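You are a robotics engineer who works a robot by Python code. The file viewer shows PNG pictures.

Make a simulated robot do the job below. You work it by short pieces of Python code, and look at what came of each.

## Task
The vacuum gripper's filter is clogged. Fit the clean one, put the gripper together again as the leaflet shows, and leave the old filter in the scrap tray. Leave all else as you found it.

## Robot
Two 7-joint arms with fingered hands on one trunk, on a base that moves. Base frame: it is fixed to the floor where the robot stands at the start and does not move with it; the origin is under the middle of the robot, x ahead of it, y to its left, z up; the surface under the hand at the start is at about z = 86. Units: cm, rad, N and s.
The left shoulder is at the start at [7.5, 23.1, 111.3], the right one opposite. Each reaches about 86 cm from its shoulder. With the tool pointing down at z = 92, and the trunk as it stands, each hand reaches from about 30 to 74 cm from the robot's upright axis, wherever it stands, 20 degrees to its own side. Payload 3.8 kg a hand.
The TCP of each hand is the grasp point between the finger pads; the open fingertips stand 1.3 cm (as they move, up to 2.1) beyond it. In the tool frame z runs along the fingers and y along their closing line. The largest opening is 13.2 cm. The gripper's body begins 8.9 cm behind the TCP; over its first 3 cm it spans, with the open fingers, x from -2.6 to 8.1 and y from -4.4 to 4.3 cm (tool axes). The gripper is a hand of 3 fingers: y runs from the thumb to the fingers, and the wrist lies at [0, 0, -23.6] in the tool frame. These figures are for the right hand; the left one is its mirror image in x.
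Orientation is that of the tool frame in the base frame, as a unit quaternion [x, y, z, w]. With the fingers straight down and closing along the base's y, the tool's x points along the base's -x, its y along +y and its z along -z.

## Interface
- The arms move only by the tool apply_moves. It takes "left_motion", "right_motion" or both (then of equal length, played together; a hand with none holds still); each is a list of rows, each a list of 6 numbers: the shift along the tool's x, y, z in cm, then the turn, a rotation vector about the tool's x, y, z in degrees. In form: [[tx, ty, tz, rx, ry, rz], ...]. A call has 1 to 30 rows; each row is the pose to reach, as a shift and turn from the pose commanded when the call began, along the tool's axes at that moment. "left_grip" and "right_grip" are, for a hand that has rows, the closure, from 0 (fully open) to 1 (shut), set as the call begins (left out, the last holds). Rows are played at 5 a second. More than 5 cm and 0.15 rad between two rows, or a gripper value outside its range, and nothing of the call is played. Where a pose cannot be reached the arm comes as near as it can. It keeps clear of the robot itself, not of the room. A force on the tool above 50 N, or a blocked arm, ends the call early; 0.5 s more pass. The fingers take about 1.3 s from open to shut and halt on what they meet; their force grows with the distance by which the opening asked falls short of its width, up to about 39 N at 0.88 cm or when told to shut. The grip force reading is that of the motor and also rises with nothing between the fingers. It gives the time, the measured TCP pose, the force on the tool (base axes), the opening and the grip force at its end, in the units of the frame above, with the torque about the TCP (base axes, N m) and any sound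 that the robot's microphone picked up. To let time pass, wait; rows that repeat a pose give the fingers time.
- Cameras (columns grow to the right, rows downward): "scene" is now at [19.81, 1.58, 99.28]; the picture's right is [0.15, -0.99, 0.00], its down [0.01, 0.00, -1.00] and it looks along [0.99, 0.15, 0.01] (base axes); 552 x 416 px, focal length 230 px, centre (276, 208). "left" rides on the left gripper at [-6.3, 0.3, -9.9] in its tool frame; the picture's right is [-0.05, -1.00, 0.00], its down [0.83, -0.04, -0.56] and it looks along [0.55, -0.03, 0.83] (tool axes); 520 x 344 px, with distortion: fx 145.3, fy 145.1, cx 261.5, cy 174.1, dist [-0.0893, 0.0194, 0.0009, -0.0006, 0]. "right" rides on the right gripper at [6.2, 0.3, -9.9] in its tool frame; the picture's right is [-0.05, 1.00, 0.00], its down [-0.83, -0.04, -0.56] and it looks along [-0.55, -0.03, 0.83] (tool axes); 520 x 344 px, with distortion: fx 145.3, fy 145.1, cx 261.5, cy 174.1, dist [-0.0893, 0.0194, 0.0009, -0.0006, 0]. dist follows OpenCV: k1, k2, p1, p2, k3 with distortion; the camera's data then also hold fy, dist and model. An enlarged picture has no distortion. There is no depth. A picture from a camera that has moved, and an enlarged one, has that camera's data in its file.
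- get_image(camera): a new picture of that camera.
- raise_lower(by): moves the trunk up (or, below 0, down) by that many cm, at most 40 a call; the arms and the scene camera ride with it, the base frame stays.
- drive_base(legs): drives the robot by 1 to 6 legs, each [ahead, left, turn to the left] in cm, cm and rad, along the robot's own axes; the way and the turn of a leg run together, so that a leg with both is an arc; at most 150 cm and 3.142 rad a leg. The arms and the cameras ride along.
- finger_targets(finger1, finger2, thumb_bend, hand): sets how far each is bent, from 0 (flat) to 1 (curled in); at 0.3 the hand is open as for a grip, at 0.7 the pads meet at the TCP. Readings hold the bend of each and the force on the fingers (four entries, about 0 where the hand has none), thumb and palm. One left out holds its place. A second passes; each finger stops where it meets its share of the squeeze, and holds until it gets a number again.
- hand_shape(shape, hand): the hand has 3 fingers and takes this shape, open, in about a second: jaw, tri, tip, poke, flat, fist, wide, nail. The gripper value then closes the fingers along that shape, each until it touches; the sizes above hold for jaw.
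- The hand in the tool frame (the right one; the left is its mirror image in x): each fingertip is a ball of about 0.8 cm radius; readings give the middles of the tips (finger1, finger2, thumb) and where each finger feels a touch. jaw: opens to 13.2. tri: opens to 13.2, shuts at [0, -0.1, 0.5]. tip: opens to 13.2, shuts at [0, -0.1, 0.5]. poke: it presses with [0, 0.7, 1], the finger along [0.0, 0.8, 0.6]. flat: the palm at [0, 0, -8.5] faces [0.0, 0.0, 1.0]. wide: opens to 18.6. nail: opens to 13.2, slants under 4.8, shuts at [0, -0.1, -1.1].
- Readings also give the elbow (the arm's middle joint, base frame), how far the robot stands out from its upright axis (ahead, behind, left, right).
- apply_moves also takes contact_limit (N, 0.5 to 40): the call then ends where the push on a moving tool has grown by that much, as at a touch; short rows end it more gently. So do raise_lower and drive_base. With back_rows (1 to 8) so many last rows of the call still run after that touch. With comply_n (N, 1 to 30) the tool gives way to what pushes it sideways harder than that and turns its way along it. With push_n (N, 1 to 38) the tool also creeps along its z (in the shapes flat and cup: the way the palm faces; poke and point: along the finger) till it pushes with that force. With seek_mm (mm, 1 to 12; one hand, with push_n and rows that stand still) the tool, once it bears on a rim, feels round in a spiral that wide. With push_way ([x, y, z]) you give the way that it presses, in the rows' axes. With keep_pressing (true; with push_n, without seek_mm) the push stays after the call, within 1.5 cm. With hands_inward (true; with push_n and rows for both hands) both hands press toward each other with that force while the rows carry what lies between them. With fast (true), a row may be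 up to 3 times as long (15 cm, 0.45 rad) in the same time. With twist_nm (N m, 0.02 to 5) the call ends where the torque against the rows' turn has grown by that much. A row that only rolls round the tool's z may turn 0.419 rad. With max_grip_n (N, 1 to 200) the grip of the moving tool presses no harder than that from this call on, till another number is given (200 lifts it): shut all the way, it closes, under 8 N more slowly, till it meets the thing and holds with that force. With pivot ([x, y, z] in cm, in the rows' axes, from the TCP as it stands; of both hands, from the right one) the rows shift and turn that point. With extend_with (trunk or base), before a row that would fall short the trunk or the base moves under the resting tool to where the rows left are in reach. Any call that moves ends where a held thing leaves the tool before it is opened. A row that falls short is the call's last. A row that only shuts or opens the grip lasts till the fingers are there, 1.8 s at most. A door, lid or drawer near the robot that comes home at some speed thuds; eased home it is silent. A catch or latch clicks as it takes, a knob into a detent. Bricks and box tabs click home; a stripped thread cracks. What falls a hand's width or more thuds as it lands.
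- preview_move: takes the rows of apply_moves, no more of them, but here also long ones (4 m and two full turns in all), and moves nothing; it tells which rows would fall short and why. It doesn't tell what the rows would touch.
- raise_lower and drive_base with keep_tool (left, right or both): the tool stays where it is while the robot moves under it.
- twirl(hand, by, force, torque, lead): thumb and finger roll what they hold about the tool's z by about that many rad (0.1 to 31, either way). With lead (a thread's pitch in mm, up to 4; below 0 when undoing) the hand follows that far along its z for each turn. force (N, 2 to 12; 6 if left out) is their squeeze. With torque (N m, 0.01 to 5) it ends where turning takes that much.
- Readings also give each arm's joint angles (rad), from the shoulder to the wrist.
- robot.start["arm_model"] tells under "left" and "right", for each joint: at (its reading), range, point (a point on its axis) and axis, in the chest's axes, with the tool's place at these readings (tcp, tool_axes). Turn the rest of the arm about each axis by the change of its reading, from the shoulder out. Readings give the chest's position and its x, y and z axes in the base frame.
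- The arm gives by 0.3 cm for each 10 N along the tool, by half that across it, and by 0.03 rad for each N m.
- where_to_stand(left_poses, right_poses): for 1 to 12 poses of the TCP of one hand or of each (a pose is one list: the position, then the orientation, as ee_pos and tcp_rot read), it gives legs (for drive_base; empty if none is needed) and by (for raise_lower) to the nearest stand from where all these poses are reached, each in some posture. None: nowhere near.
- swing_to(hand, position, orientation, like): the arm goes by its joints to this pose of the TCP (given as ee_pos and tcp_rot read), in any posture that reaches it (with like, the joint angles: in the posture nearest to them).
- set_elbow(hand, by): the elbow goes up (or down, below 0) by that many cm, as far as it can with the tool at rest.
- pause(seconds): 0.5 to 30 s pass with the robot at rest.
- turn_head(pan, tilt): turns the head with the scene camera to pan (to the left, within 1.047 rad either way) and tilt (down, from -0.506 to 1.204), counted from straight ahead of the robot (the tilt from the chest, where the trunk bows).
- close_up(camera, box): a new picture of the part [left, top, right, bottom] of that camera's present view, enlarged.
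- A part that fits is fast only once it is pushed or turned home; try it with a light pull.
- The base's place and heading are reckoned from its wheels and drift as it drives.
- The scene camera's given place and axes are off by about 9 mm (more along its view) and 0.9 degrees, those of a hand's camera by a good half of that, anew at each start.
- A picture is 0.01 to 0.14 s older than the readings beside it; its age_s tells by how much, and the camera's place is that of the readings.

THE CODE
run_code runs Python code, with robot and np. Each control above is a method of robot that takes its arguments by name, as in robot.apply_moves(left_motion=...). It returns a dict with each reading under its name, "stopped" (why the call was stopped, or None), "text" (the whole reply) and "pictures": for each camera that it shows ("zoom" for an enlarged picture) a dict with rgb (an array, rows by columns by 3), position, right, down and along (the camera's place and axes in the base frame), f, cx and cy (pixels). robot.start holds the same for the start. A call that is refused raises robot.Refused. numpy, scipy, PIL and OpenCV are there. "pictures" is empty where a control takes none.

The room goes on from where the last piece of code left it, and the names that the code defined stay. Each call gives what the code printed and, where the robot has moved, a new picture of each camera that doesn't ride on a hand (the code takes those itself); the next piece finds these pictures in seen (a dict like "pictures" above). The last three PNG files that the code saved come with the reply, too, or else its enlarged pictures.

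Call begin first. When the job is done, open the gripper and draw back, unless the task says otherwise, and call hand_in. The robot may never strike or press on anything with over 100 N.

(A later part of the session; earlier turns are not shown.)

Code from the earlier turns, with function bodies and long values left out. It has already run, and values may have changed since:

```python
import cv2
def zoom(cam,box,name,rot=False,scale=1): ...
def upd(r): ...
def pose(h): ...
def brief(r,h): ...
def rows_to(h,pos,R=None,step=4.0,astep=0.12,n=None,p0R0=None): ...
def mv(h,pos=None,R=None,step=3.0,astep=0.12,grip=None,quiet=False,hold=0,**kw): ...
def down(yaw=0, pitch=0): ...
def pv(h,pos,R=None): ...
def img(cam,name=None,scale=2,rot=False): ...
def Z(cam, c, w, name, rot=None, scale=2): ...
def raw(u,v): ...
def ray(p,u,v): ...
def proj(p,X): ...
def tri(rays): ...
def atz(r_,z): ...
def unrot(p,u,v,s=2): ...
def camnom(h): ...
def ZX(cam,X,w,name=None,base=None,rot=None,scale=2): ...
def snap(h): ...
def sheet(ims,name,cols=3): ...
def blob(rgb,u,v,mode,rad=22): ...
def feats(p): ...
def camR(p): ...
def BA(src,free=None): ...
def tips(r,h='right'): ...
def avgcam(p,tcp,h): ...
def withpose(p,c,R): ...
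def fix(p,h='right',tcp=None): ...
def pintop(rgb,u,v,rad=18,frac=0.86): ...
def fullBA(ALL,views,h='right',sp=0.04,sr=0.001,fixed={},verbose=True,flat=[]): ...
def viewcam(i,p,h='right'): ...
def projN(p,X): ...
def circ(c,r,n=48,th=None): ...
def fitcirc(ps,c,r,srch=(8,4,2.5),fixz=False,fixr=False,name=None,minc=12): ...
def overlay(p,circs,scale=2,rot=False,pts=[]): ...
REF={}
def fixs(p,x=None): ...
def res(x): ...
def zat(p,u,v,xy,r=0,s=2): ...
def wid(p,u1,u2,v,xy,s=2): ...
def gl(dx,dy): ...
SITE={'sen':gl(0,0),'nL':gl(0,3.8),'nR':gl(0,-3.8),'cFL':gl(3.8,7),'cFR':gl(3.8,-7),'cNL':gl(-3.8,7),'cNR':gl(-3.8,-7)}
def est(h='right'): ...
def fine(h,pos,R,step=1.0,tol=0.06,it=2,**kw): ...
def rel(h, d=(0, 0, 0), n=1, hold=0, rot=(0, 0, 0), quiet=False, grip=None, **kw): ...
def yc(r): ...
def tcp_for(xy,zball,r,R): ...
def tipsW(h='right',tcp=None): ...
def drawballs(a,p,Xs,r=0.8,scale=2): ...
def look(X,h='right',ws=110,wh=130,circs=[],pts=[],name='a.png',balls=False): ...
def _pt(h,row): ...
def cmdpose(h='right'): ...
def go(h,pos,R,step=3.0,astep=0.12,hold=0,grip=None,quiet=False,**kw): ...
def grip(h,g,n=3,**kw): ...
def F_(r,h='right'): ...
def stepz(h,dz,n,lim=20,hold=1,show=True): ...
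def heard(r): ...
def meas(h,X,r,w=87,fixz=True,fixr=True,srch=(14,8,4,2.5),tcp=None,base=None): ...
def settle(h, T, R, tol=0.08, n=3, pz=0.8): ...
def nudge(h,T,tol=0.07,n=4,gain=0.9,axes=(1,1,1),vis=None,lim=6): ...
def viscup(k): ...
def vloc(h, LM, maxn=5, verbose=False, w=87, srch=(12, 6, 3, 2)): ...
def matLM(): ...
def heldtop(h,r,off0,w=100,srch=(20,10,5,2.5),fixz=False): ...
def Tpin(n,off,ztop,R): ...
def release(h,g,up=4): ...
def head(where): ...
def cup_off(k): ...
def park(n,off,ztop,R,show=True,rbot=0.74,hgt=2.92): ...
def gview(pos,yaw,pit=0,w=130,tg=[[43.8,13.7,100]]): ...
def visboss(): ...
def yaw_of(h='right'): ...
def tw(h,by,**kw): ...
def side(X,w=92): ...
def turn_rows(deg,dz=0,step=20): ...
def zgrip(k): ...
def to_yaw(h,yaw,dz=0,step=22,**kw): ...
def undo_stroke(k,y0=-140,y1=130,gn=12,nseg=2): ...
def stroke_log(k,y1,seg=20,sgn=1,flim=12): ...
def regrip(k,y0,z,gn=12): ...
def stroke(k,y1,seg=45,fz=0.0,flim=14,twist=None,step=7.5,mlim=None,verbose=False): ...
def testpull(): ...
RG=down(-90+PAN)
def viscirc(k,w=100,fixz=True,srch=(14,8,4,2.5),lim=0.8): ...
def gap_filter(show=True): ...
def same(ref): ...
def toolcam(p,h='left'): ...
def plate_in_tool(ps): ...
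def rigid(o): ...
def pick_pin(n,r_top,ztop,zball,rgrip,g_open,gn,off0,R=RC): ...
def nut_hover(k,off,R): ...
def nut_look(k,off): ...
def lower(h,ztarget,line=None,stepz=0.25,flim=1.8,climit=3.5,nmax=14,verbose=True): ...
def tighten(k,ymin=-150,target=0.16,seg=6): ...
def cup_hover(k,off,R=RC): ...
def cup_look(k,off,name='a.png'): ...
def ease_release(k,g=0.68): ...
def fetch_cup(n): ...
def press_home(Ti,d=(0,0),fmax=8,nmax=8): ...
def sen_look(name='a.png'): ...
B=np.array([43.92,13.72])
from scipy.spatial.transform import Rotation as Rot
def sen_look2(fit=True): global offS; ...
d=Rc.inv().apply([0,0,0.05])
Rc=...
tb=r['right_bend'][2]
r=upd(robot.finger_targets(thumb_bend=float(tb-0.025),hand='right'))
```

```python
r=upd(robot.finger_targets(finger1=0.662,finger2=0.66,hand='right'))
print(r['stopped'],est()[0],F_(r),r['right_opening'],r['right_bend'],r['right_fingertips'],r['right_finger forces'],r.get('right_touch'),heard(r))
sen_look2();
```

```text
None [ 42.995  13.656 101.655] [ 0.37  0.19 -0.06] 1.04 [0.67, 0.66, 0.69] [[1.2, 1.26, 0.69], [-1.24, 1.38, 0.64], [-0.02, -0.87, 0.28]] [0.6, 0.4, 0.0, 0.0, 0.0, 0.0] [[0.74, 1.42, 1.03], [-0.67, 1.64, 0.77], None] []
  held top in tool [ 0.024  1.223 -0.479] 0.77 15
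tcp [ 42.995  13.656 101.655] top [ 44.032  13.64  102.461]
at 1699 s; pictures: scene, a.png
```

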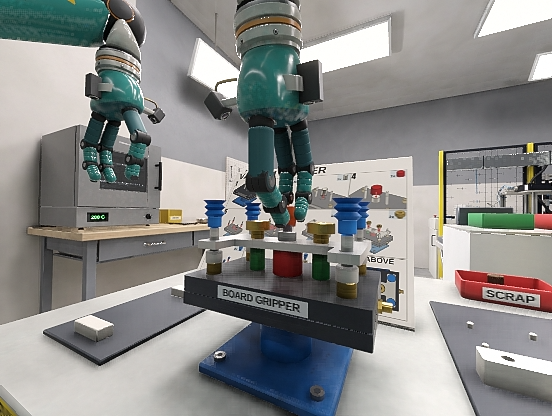

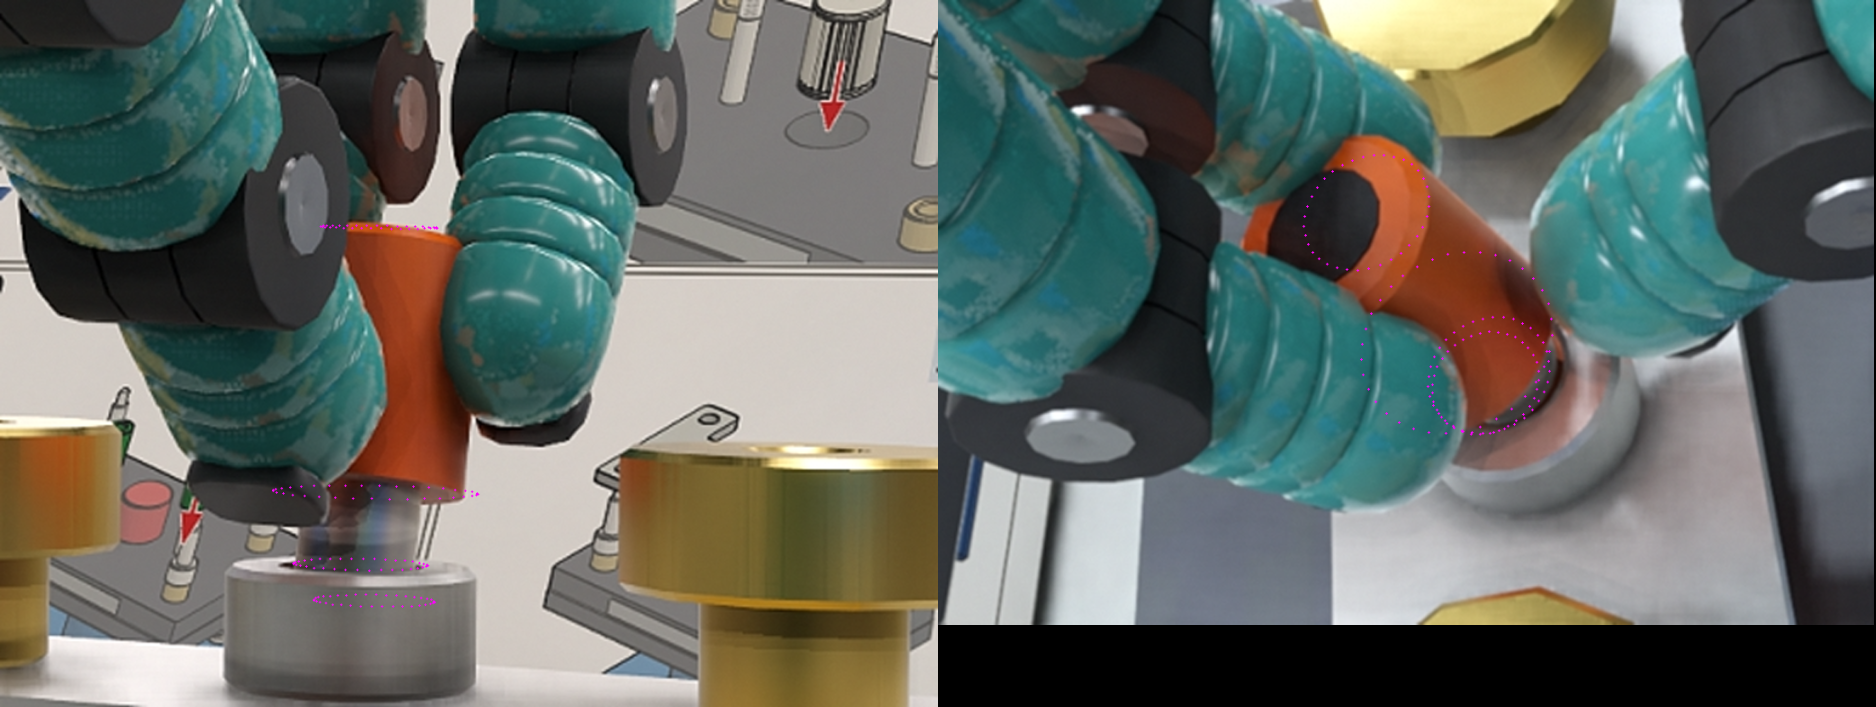

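```python
def st(r): print(r['stopped'],est()[0],F_(r),r['right_opening'],r['right_fingertips'],r['right_finger forces'],r.get('right_touch'),heard(r))
for i in range(3):
    r=rel('right',(-0.14,0.015,0.0),n=2,hold=2,quiet=True,contact_limit=2.5); st(r)
    if r['stopped'] or F_(r)[0]>1.8: break
def sen_look3():
    return look(np.r_[SITE['sen'],101.0],ws=70,wh=90,circs=[np.r_[B,102.5,0.485],np.r_[B,100.3,0.85],np.r_[B,99.667,0.555],np.r_[B,99.69,0.98]])
sen_look3();
```

```text
None [ 42.859  13.856 101.633] [ 0.09 -0.29 -0.14] 0.84 [[1.2, 1.15, 0.6], [-1.15, 1.32, 0.61], [-0.02, -0.87, 0.28]] [1.4, 1.3, 0.0, 0.0, 0.0, 0.0] [[0.78, 1.15, 0.61], [-0.82, 1.2, 0.71], None] []
None [ 42.67   13.912 101.677] [0.16 0.46 0.1 ] 0.84 [[1.2, 1.15, 0.6], [-1.15, 1.42, 0.58], [-0.02, -0.87, 0.28]] [1.3, 1.5, 0.1, 0.0, 0.1, 0.1] [[0.73, 1.01, 0.98], [-0.84, 1.24, 0.88], None] []
None [ 42.636  13.868 101.724] [0.56 0.36 0.24] 0.85 [[1.2, 1.15, 0.6], [-1.15, 1.42, 0.58], [-0.02, -0.87, 0.28]] [1.4, 1.3, 0.0, 0.0, 0.2, 0.1] [[0.69, 1.02, 1.05], [-0.82, 1.21, 0.93], None] []
at 1702 s; pictures: scene, a.png
```

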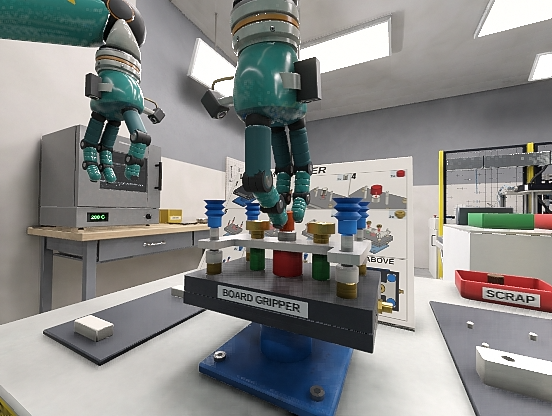

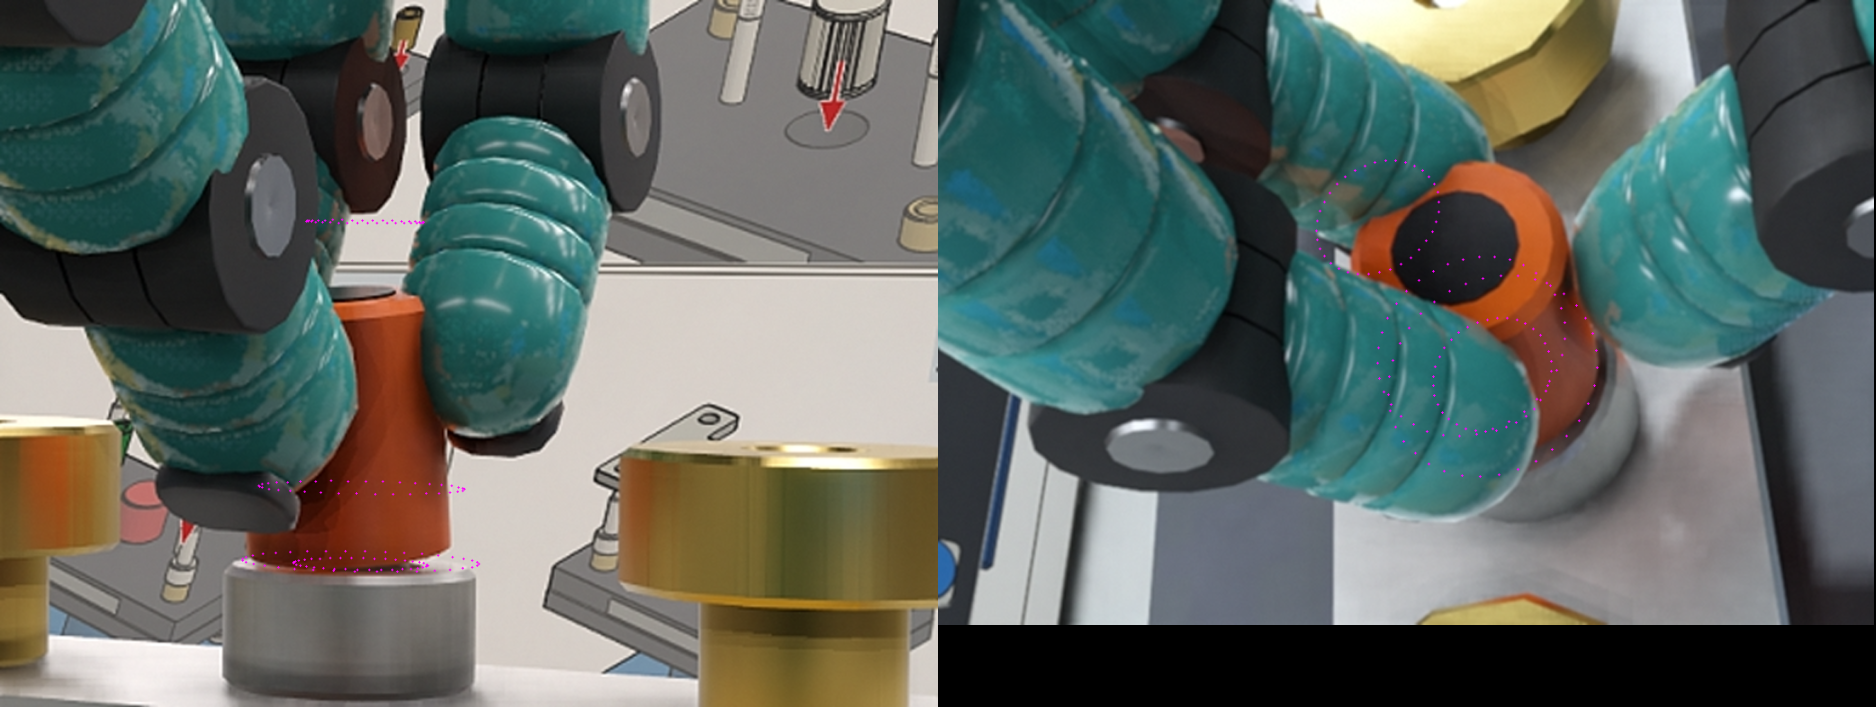

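```python
r=rel('right',(0.2,-0.1,0.0),n=3,hold=2,quiet=True,contact_limit=2.5); st(r)
r=upd(robot.finger_targets(finger1=0.635,finger2=0.635,thumb_bend=0.67,hand='right')); st(r)
r=upd(robot.finger_targets(finger1=0.60,finger2=0.60,thumb_bend=0.66,hand='right')); st(r)
sen_look3();
```

```text
stopped in row 5 (right hand): the held thing left the tool; the commanded pose is now the measured one [ 42.88   13.806 101.587] [ 0.13 -0.39  0.06] 1.0 [[1.19, 1.34, 0.6], [-1.15, 1.42, 0.58], [-0.02, -0.87, 0.28]] [0.2, 0.4, 0.0, 0.0, 0.2, 0.1] None []
None [ 42.88   13.807 101.601] [-0.06  0.14  0.07] 2.07 [[1.21, 2.02, 0.51], [-1.13, 2.05, 0.68], [0.0, -1.47, 0.48]] [0.1, 0.0, 0.0, 0.0, 0.0, 0.1] None []
None [ 42.88   13.807 101.596] [ 0.07 -0.03 -0.07] 2.63 [[1.21, 2.42, 0.5], [-1.22, 2.4, 0.48], [0.07, -1.53, 0.39]] [0.0, 0.0, 0.0, 0.1, 0.1, 0.0] None []
at 1706 s; pictures: scene, a.png
```

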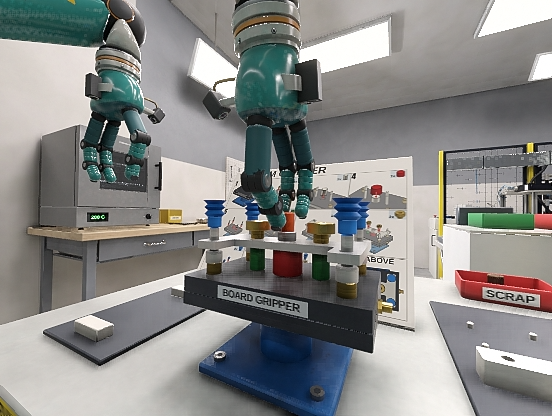

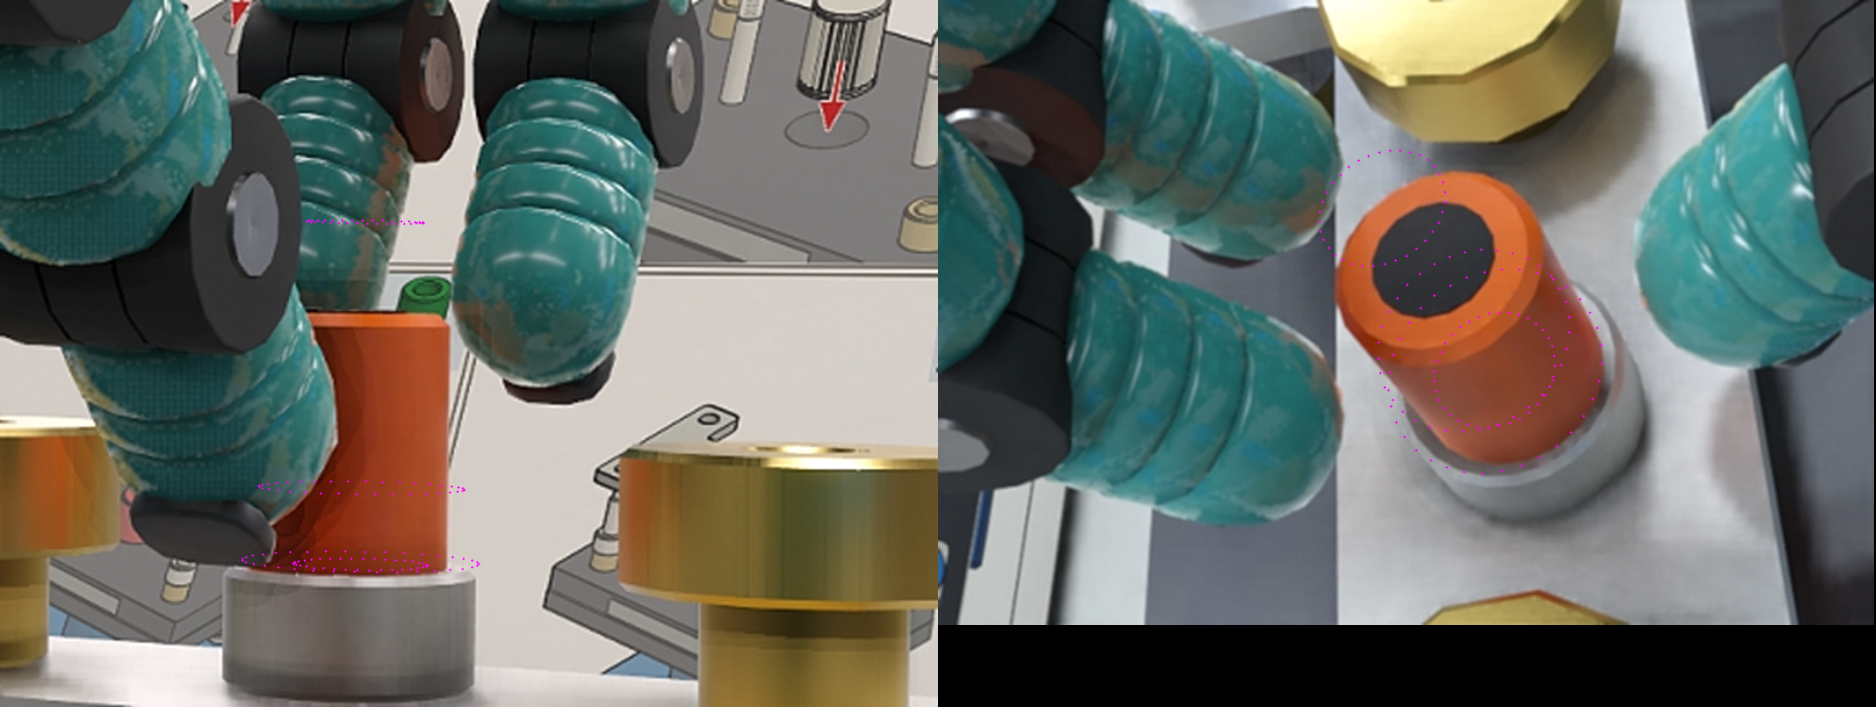

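```python
r=rel('right',(0,0,4),n=8,quiet=True,contact_limit=3); print(r['stopped'])
r=go('right',[43.2,13.72,107.5],RG,quiet=True,hold=1); print(r['stopped'])
x,m,n,ph=meas('right',np.r_[B,101.786],0.485,w=87,fixz=True,srch=(14,8,4,2.5)); print(x,m,n)
r=upd(robot.hand_shape(shape='poke',hand='right')); st(r)
Tp=np.r_[B,101.8]-RG.apply([0,0.7,1.3]); print(Tp)
r=go('right',Tp+[0,0,1.6],RG,step=1,quiet=True,hold=2,contact_limit=2); st(r)
look(np.r_[B,102.0],ws=100,wh=130,circs=[np.r_[B,101.786,0.485]],balls=True);
```

```text
None
None
[ 43.862  13.819 101.786   0.485] 0.25486831428567946 48
None [ 43.344  13.677 107.559] [-0.3  0.5 -0.2] 0.0 [[1.19, 1.62, -1.91], [-1.16, 1.55, -1.83], [0.01, 2.71, -1.43]] [0.0, 0.0, 0.0, 0.0, 0.0, 0.1] None []
[ 43.22   13.736 103.1  ]
None [ 43.315  13.885 104.626] [ 0.22  0.15 -0.03] 0.0 [[1.13, 1.62, -1.95], [-1.29, 1.69, -1.99], [-0.01, 2.75, -1.66]] [0.0, 0.0, 0.0, 0.0, 0.0, 0.0] None []
at 1713 s; pictures: scene, a.png
```

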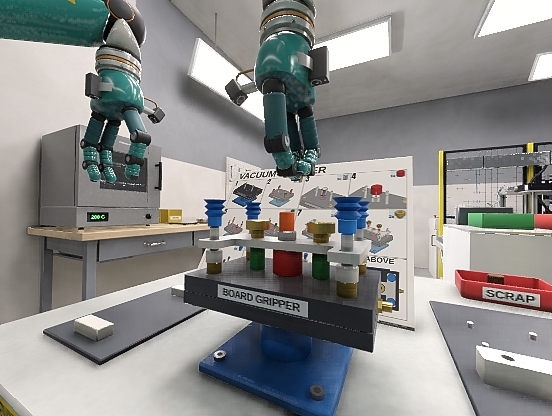

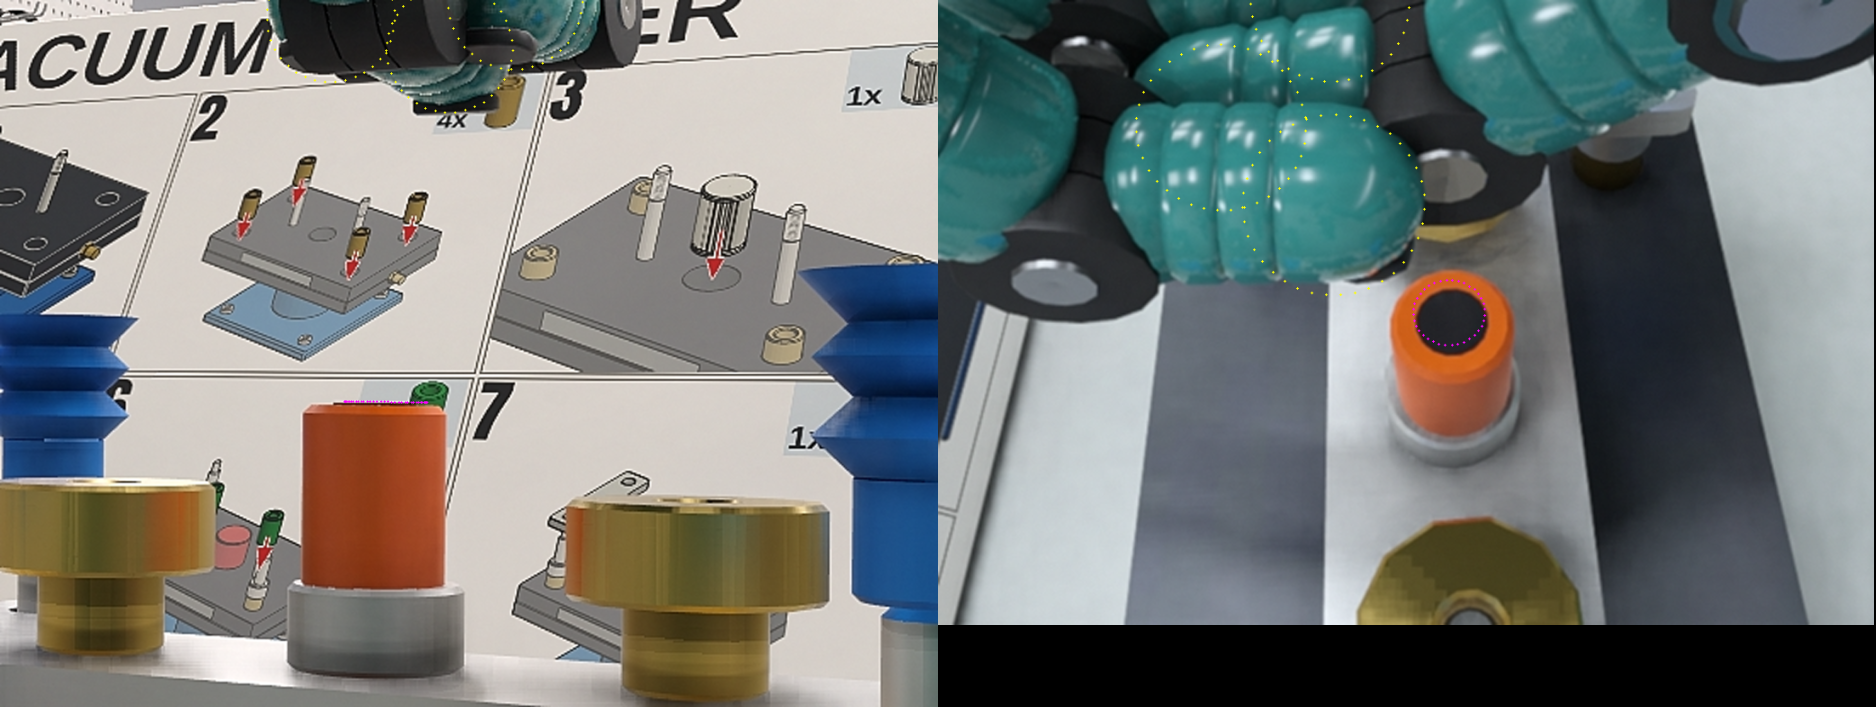

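```python
r=rel('right',(0,0,2.5),n=4,quiet=True)
r=upd(robot.apply_moves(right_motion=[[0]*6]*6,right_grip=0.0,max_grip_n=200)); st(r); print(r['right_shape'],r['right_bend'])
look(np.r_[B,104.0],ws=130,wh=170,circs=[np.r_[B,101.786,0.485]],balls=True);
```

```text
None [ 43.32   13.724 107.295] [-0.3  -0.02 -0.01] 0.0 [[1.13, 1.62, -1.95], [-1.29, 1.69, -1.99], [-0.01, 2.75, -1.66]] [0.0, 0.0, 0.1, 0.0, 0.0, 0.0] None []
poke [0.73, 0.73, 1.0]
at 1715 s; pictures: scene, a.png
```

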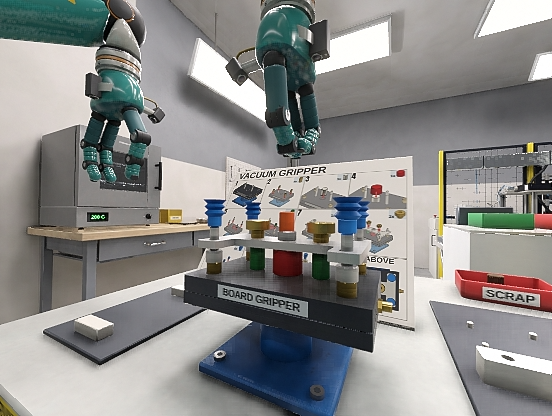

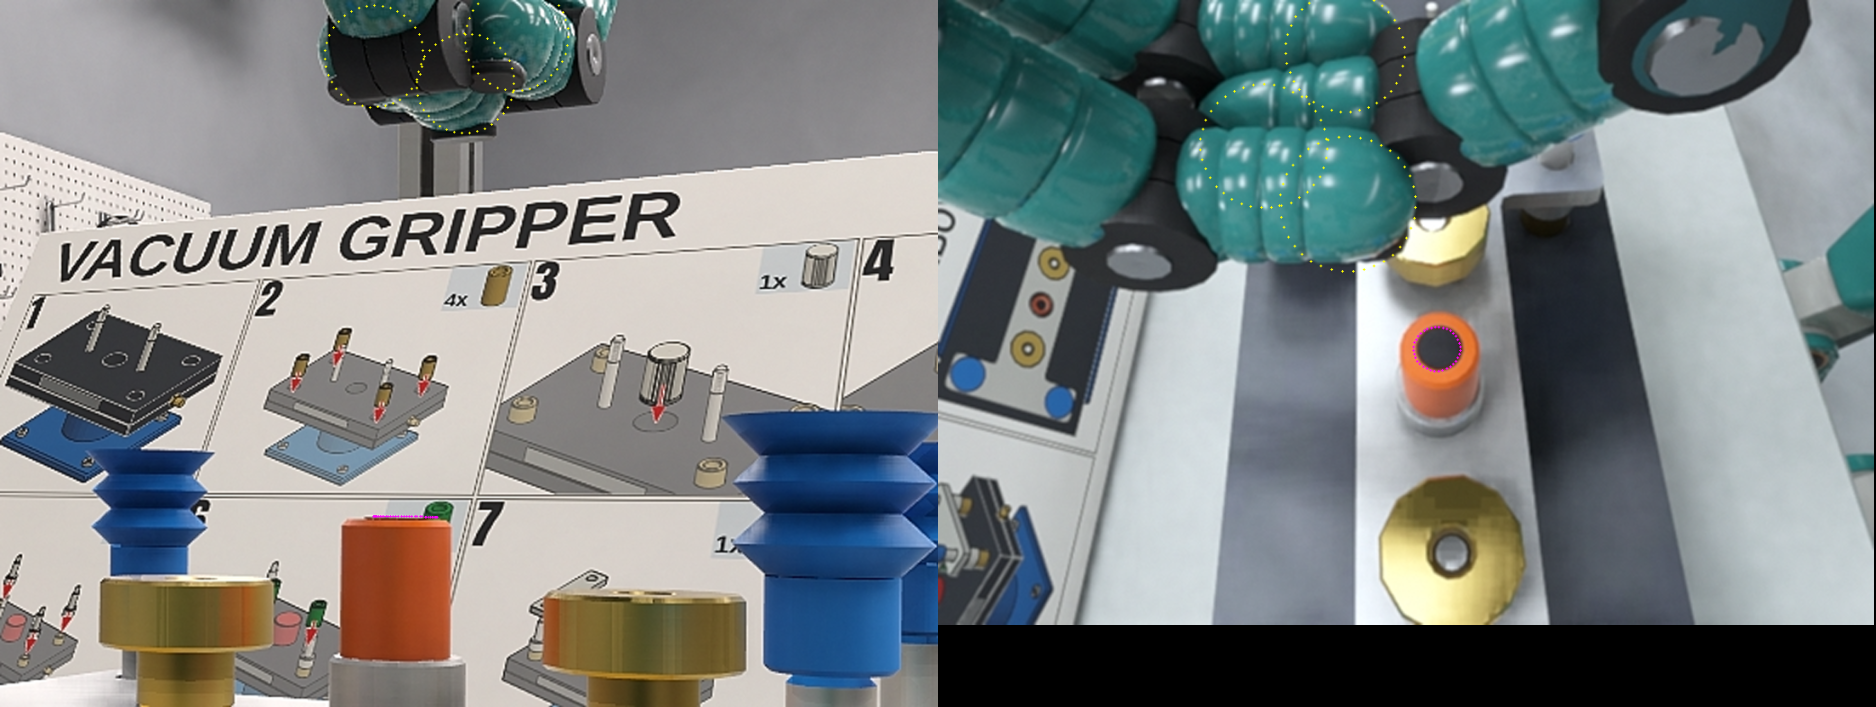

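```python
r=rel('right',(0,0,1.0),n=2,quiet=True)
r=upd(robot.hand_shape(shape='jaw',hand='right')); st(r); print(r['right_shape'],r['right_bend'])
r=upd(robot.apply_moves(right_motion=[[0]*6]*4,right_grip=0.7)); st(r)
r=upd(robot.apply_moves(right_motion=[[0]*6]*4,right_grip=1.0,max_grip_n=30)); st(r); print(r['right_shape'],r['right_bend'])
look(np.r_[B,104.0],ws=130,wh=170,circs=[np.r_[B,101.786,0.485]],balls=True);
```

```text
None [ 43.222  13.722 108.211] [ 0.  -0.1  0.1] 13.19 [[1.19, 7.14, 0.55], [-1.25, 7.16, 0.63], [0.04, -7.13, 0.58]] [0.0, 0.0, 0.0, 0.0, 0.1, 0.0] None []
jaw [0.32, 0.31, 0.3]
None [ 43.228  13.722 108.211] [ 0.22 -0.04 -0.05] 3.88 [[1.19, 2.71, 0.46], [-1.26, 2.79, 0.56], [0.0, -2.92, 0.42]] [0.0, 0.0, 0.0, 0.0, 0.1, 0.0] None []
None [ 43.228  13.722 108.211] [-0.13  0.01 -0.01] 0.0 [[1.12, 0.1, 0.27], [-1.21, -0.13, 0.39], [0.07, 0.05, -0.01]] [0.0, 0.1, 0.0, 0.0, 0.1, 0.0] None []
jaw [0.74, 0.74, 0.75]
at 1722 s; pictures: scene, a.png
```

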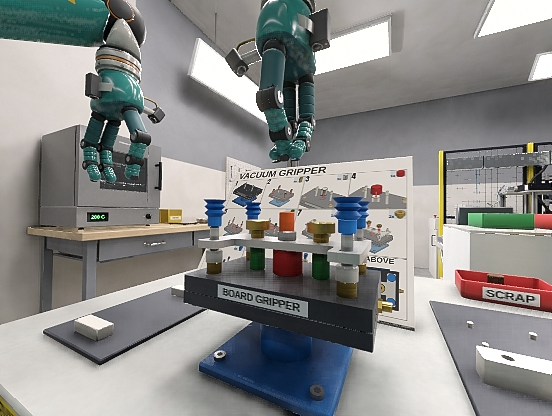

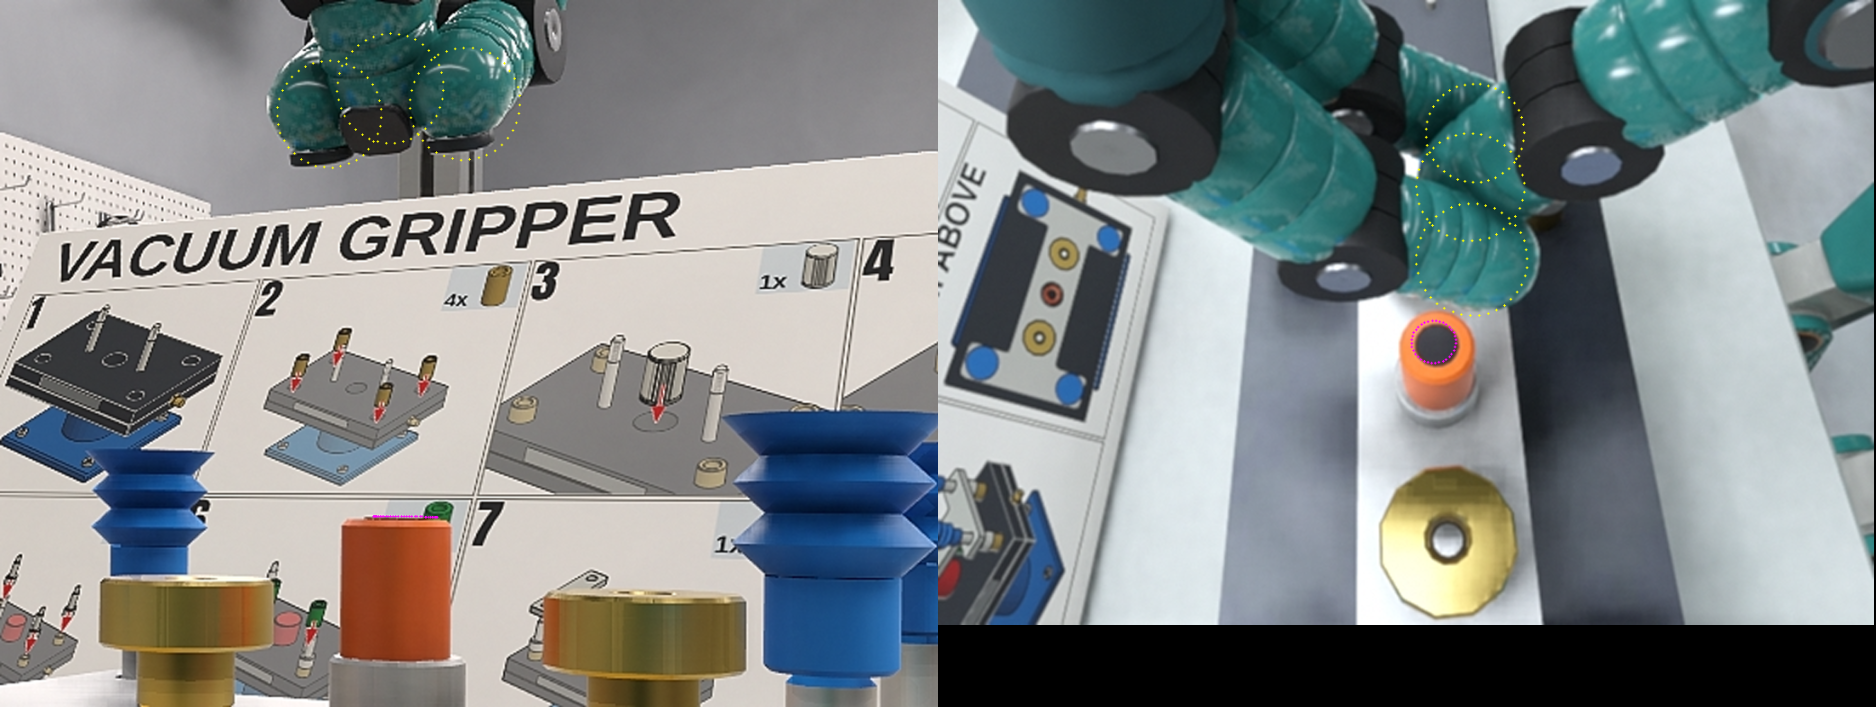

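```python
r=upd(robot.apply_moves(right_motion=[[0]*6]*4,right_grip=0.75,max_grip_n=200)); st(r)
th=np.array(r['right_fingertips'][2]); nail=th+[0,-0.2,1.0]; print(nail)
Bs=np.array([43.88,13.77])
Tp=np.r_[Bs,101.79]-RG.apply(nail); print(Tp)
r=go('right',Tp+[0,0,3],RG,step=1.5,quiet=True,hold=1,contact_limit=2); st(r)
r=go('right',Tp+[0,0,0.7],RG,step=0.6,quiet=True,hold=2,contact_limit=2); st(r)
nudge('right',Tp+[0,0,0.7],tol=0.08,gain=0.7,axes=(1,1,0),n=2)
look(np.r_[B,102.0],ws=92,wh=120,circs=[np.r_[Bs,101.786,0.485]],balls=True);
```

```text
None [ 43.228  13.722 108.211] [-0.12 -0.21  0.  ] 3.19 [[1.11, 2.41, 0.46], [-1.24, 2.39, 0.55], [0.02, -2.5, 0.43]] [0.0, 0.0, 0.0, 0.0, 0.1, 0.1] None []
[ 0.02 -2.7   1.43]
[ 46.579  13.686 103.22 ]
None [ 46.59  13.52 106.17] [-0.9 -0.2 -0.7] 3.2 [[1.11, 2.41, 0.46], [-1.24, 2.39, 0.55], [0.02, -2.5, 0.43]] [0.0, 0.0, 0.0, 0.0, 0.0, 0.0] None []
None [ 46.674  13.47  103.943] [-0.01 -0.16  0.02] 3.2 [[1.11, 2.41, 0.46], [-1.24, 2.39, 0.55], [0.02, -2.5, 0.43]] [0.0, 0.1, 0.1, 0.0, 0.0, 0.0] None []
  nudged 1 err [-0.014  0.007 -0.066] tilt deg [-0.018  0.132]
at 1728 s; pictures: scene, a.png
```

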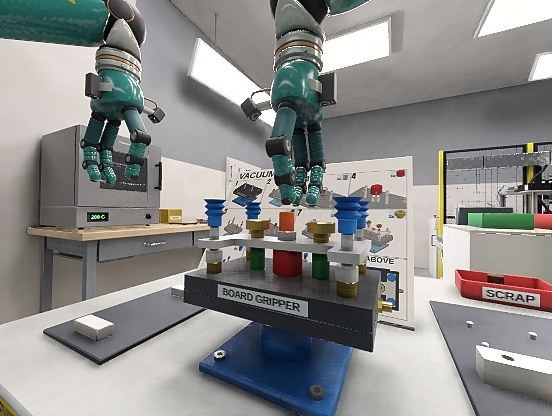

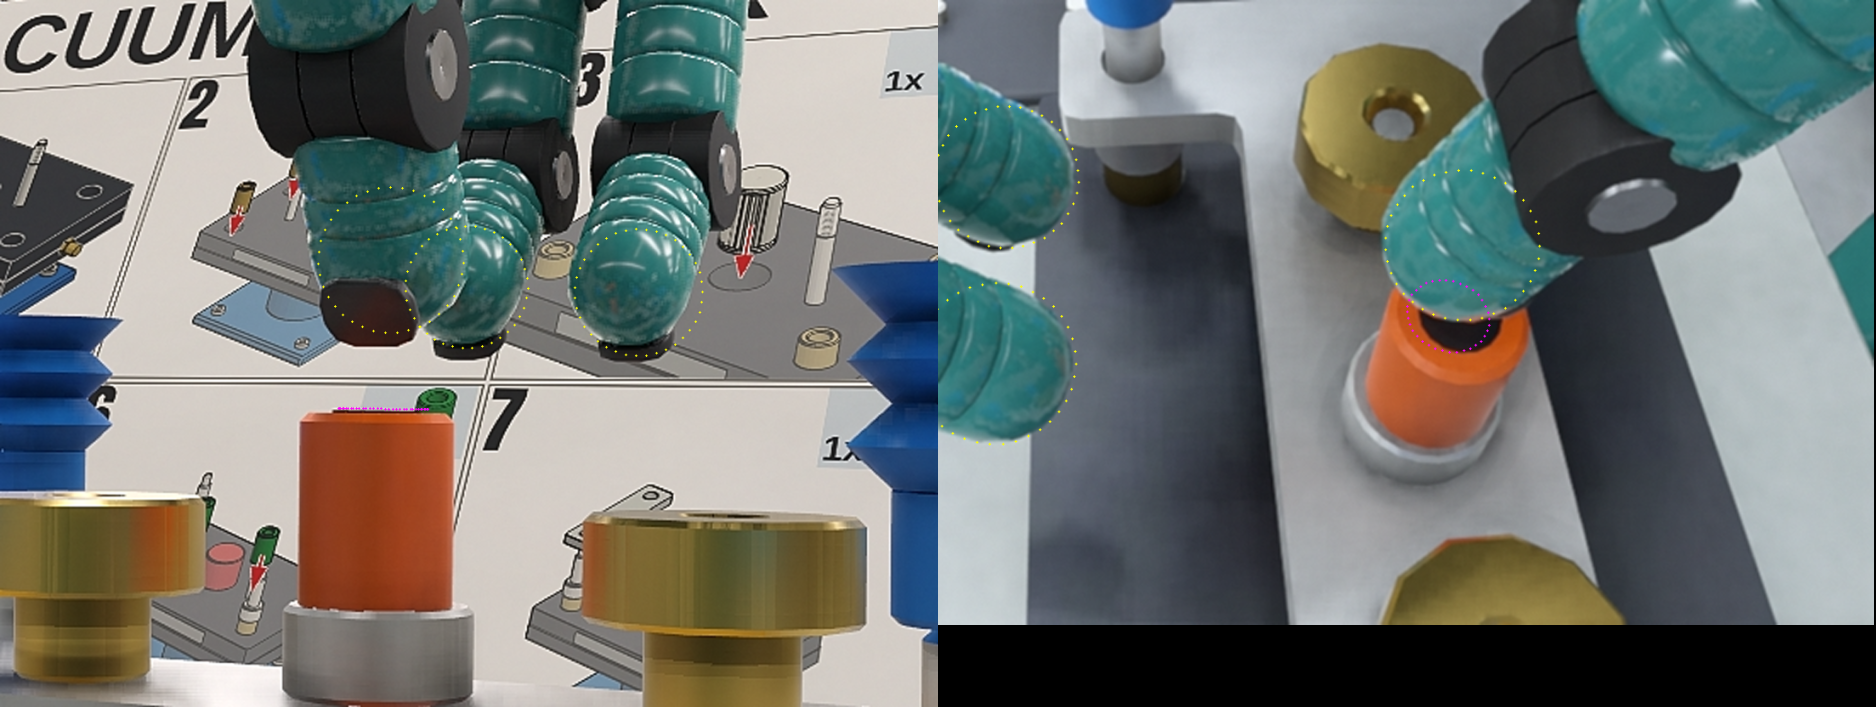

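```python
r=rel('right',(0,0,-0.8),n=8,hold=2,quiet=True,contact_limit=2.5); st(r); snd=heard(r)
for i in range(9):
    r=rel('right',(0,0,-0.09),hold=3,quiet=True); st(r); snd+=heard(r)
    if F_(r)[2]>9.5: break
print(snd)
look(np.r_[B,101.0],ws=92,wh=120,circs=[np.r_[Bs,101.786,0.485]]);
```

```text
None [ 46.648  13.742 103.095] [-0.52 -0.11  0.46] 3.18 [[1.11, 2.41, 0.46], [-1.24, 2.39, 0.55], [0.02, -2.5, 0.43]] [0.0, 0.0, 0.0, 0.1, 0.6, 0.2] [None, None, [-0.24, -2.77, 1.53]] []
None [ 46.535  13.736 103.114] [ 0.39 -0.61  1.73] 3.25 [[1.11, 2.41, 0.46], [-1.24, 2.39, 0.55], [0.02, -2.5, 0.43]] [0.0, 0.1, 0.1, 0.0, 1.3, 0.0] [None, None, [-0.07, -2.85, 1.36]] ['heard: snap']
None [ 46.519  13.755 103.122] [ 0.5  -0.21  3.32] 3.25 [[1.11, 2.41, 0.46], [-1.24, 2.39, 0.55], [0.02, -2.5, 0.43]] [0.0, 0.0, 0.1, 0.1, 3.4, 0.0] [None, None, [-0.04, -2.76, 1.37]] []
None [ 46.524  13.802 103.04 ] [0.24 1.02 6.55] 3.21 [[1.11, 2.41, 0.46], [-1.24, 2.39, 0.55], [0.02, -2.5, 0.43]] [0.0, 0.0, 0.0, 0.0, 6.8, 0.0] [None, None, [-0.22, -2.8, 1.36]] []
None [ 46.5    13.81  103.032] [0.6  0.33 8.65] 3.23 [[1.11, 2.41, 0.46], [-1.24, 2.39, 0.55], [0.02, -2.5, 0.43]] [0.0, 0.1, 0.0, 0.0, 8.6, 0.0] [None, None, [-0.12, -2.78, 1.39]] []
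None [ 46.492  13.816 103.002] [ 1.17 -0.14  9.99] 3.29 [[1.11, 2.41, 0.46], [-1.24, 2.39, 0.55], [0.02, -2.5, 0.43]] [0.0, 0.1, 0.0, 0.0, 10.0, 0.1] [None, None, [-0.22, -2.77, 1.45]] []
['heard: snap']
at 1734 s; pictures: scene, a.png
```

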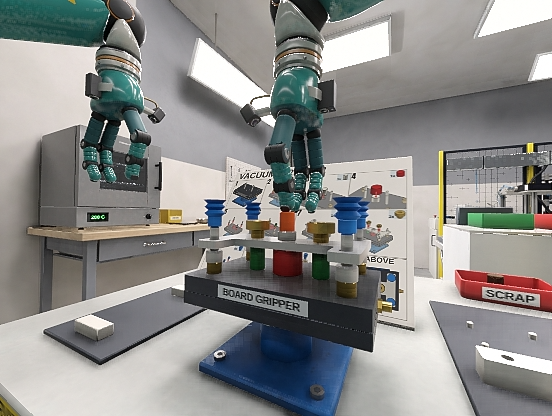

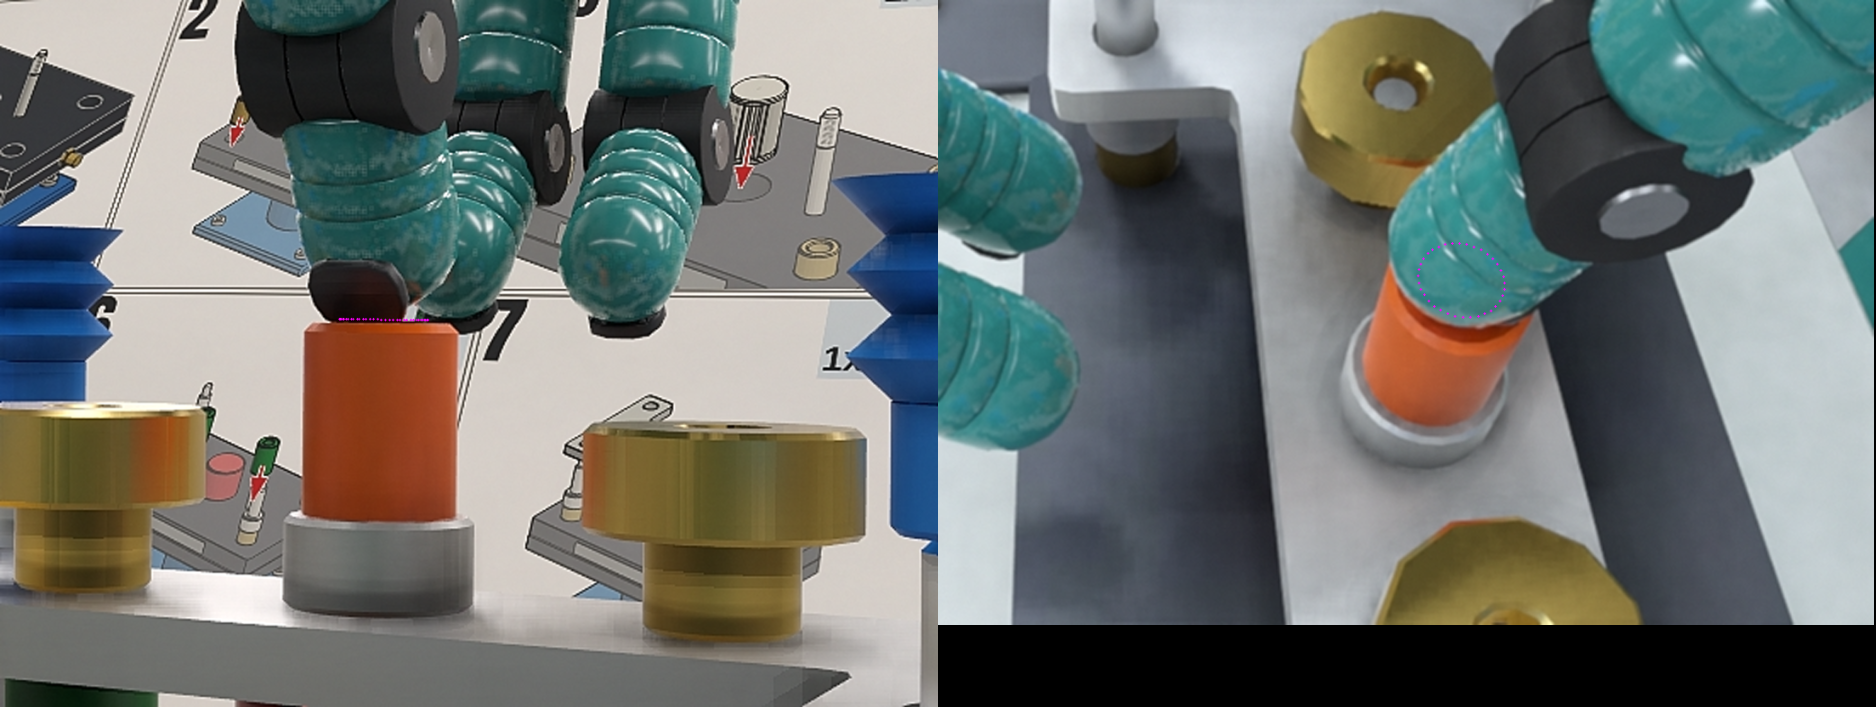

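```python
r=rel('right',(0,0,0.8),n=4,quiet=True); print(heard(r))
r=rel('right',(0,0,7),n=6,quiet=True); print(heard(r))
r=go('right',[44,8,114],RG,quiet=True,grip=0.0,hold=2); print(r['stopped'])
z=ZX('right',np.r_[B,100],170); top_im=z['rgb']
print({k:(type(v), list(v.keys()) if isinstance(v,dict) else getattr(v,'shape',None)) for k,v in REF.items()})
sheet([cv2.resize(top_im,None,fx=2,fy=2,interpolation=cv2.INTER_CUBIC)],'top.png',1)
```

```text
[]
[]
None
{'all': (<class 'dict'>, ['position', 'right', 'down', 'along', 'f', 'cx', 'cy', 'age_s', 'rgb']), 'mid': (<class 'dict'>, ['position', 'right', 'down', 'along', 'f', 'cx', 'cy', 'age_s', 'rgb']), 'R': (<class 'dict'>, ['position', 'right', 'down', 'along', 'f', 'cx', 'cy', 'age_s', 'rgb']), 'L': (<class 'dict'>, ['position', 'right', 'down', 'along', 'f', 'cx', 'cy', 'age_s', 'rgb'])}
at 1739 s; pictures: scene, top.png
```

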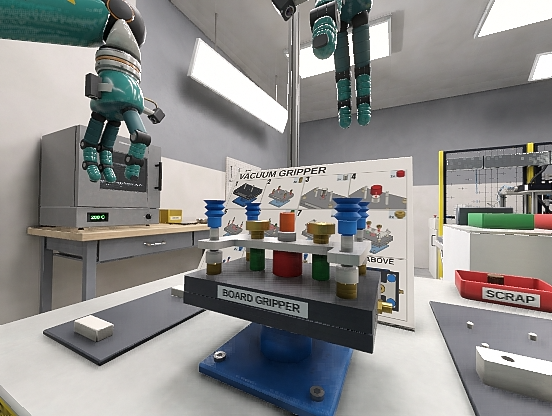

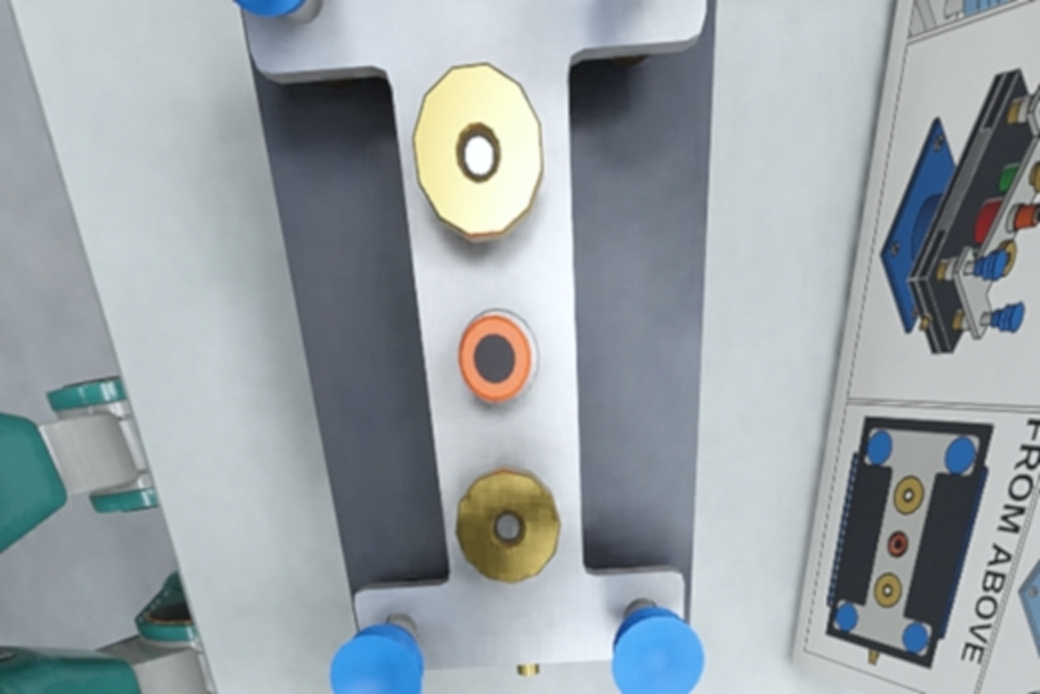

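```python
r=go('right',[42,-18,112],down(-20),quiet=True,hold=1); print(r['stopped'])
ims=[]
for k in ['all','mid','L','R']:
    R0=REF[k]; H,W=R0['rgb'].shape[:2]
    c=camnom('scene')
    # centre ray of the old zoom, taken to the gripper's distance
    dv=np.array(R0['along'])+np.array(R0['right'])*(W/2-R0['cx'])/R0['f']+np.array(R0['down'])*(H/2-R0['cy'])/R0['f']
    X=np.array(R0['position'])+dv*26
    w=W*230/R0['f']
    z=ZX('scene',X,w)
    print(k,R0['position'],z['position'],w)
    ims+= [cv2.resize(np.asarray(R0['rgb']).astype(np.uint8),None,fx=1.5,fy=1.5,interpolation=cv2.INTER_CUBIC),cv2.resize(np.asarray(z['rgb']).astype(np.uint8),None,fx=1.5,fy=1.5,interpolation=cv2.INTER_CUBIC)]
sheet(ims[:4],'cmp1.png',2); sheet(ims[4:],'cmp2.png',2)
```

```text
None
all [ 19.1    4.48 100.39] [ 19.33   4.49 102.05] 200.25236593059938
mid [ 19.1    4.48 100.39] [ 19.33   4.49 102.05] 99.95276334435522
L [ 19.1    4.48 100.39] [ 19.33   4.49 102.05] 100.79390282629407
R [ 19.1    4.48 100.39] [ 19.33   4.49 102.05] 110.07456216403675
at 1742 s; pictures: scene, cmp1.png, cmp2.png
```

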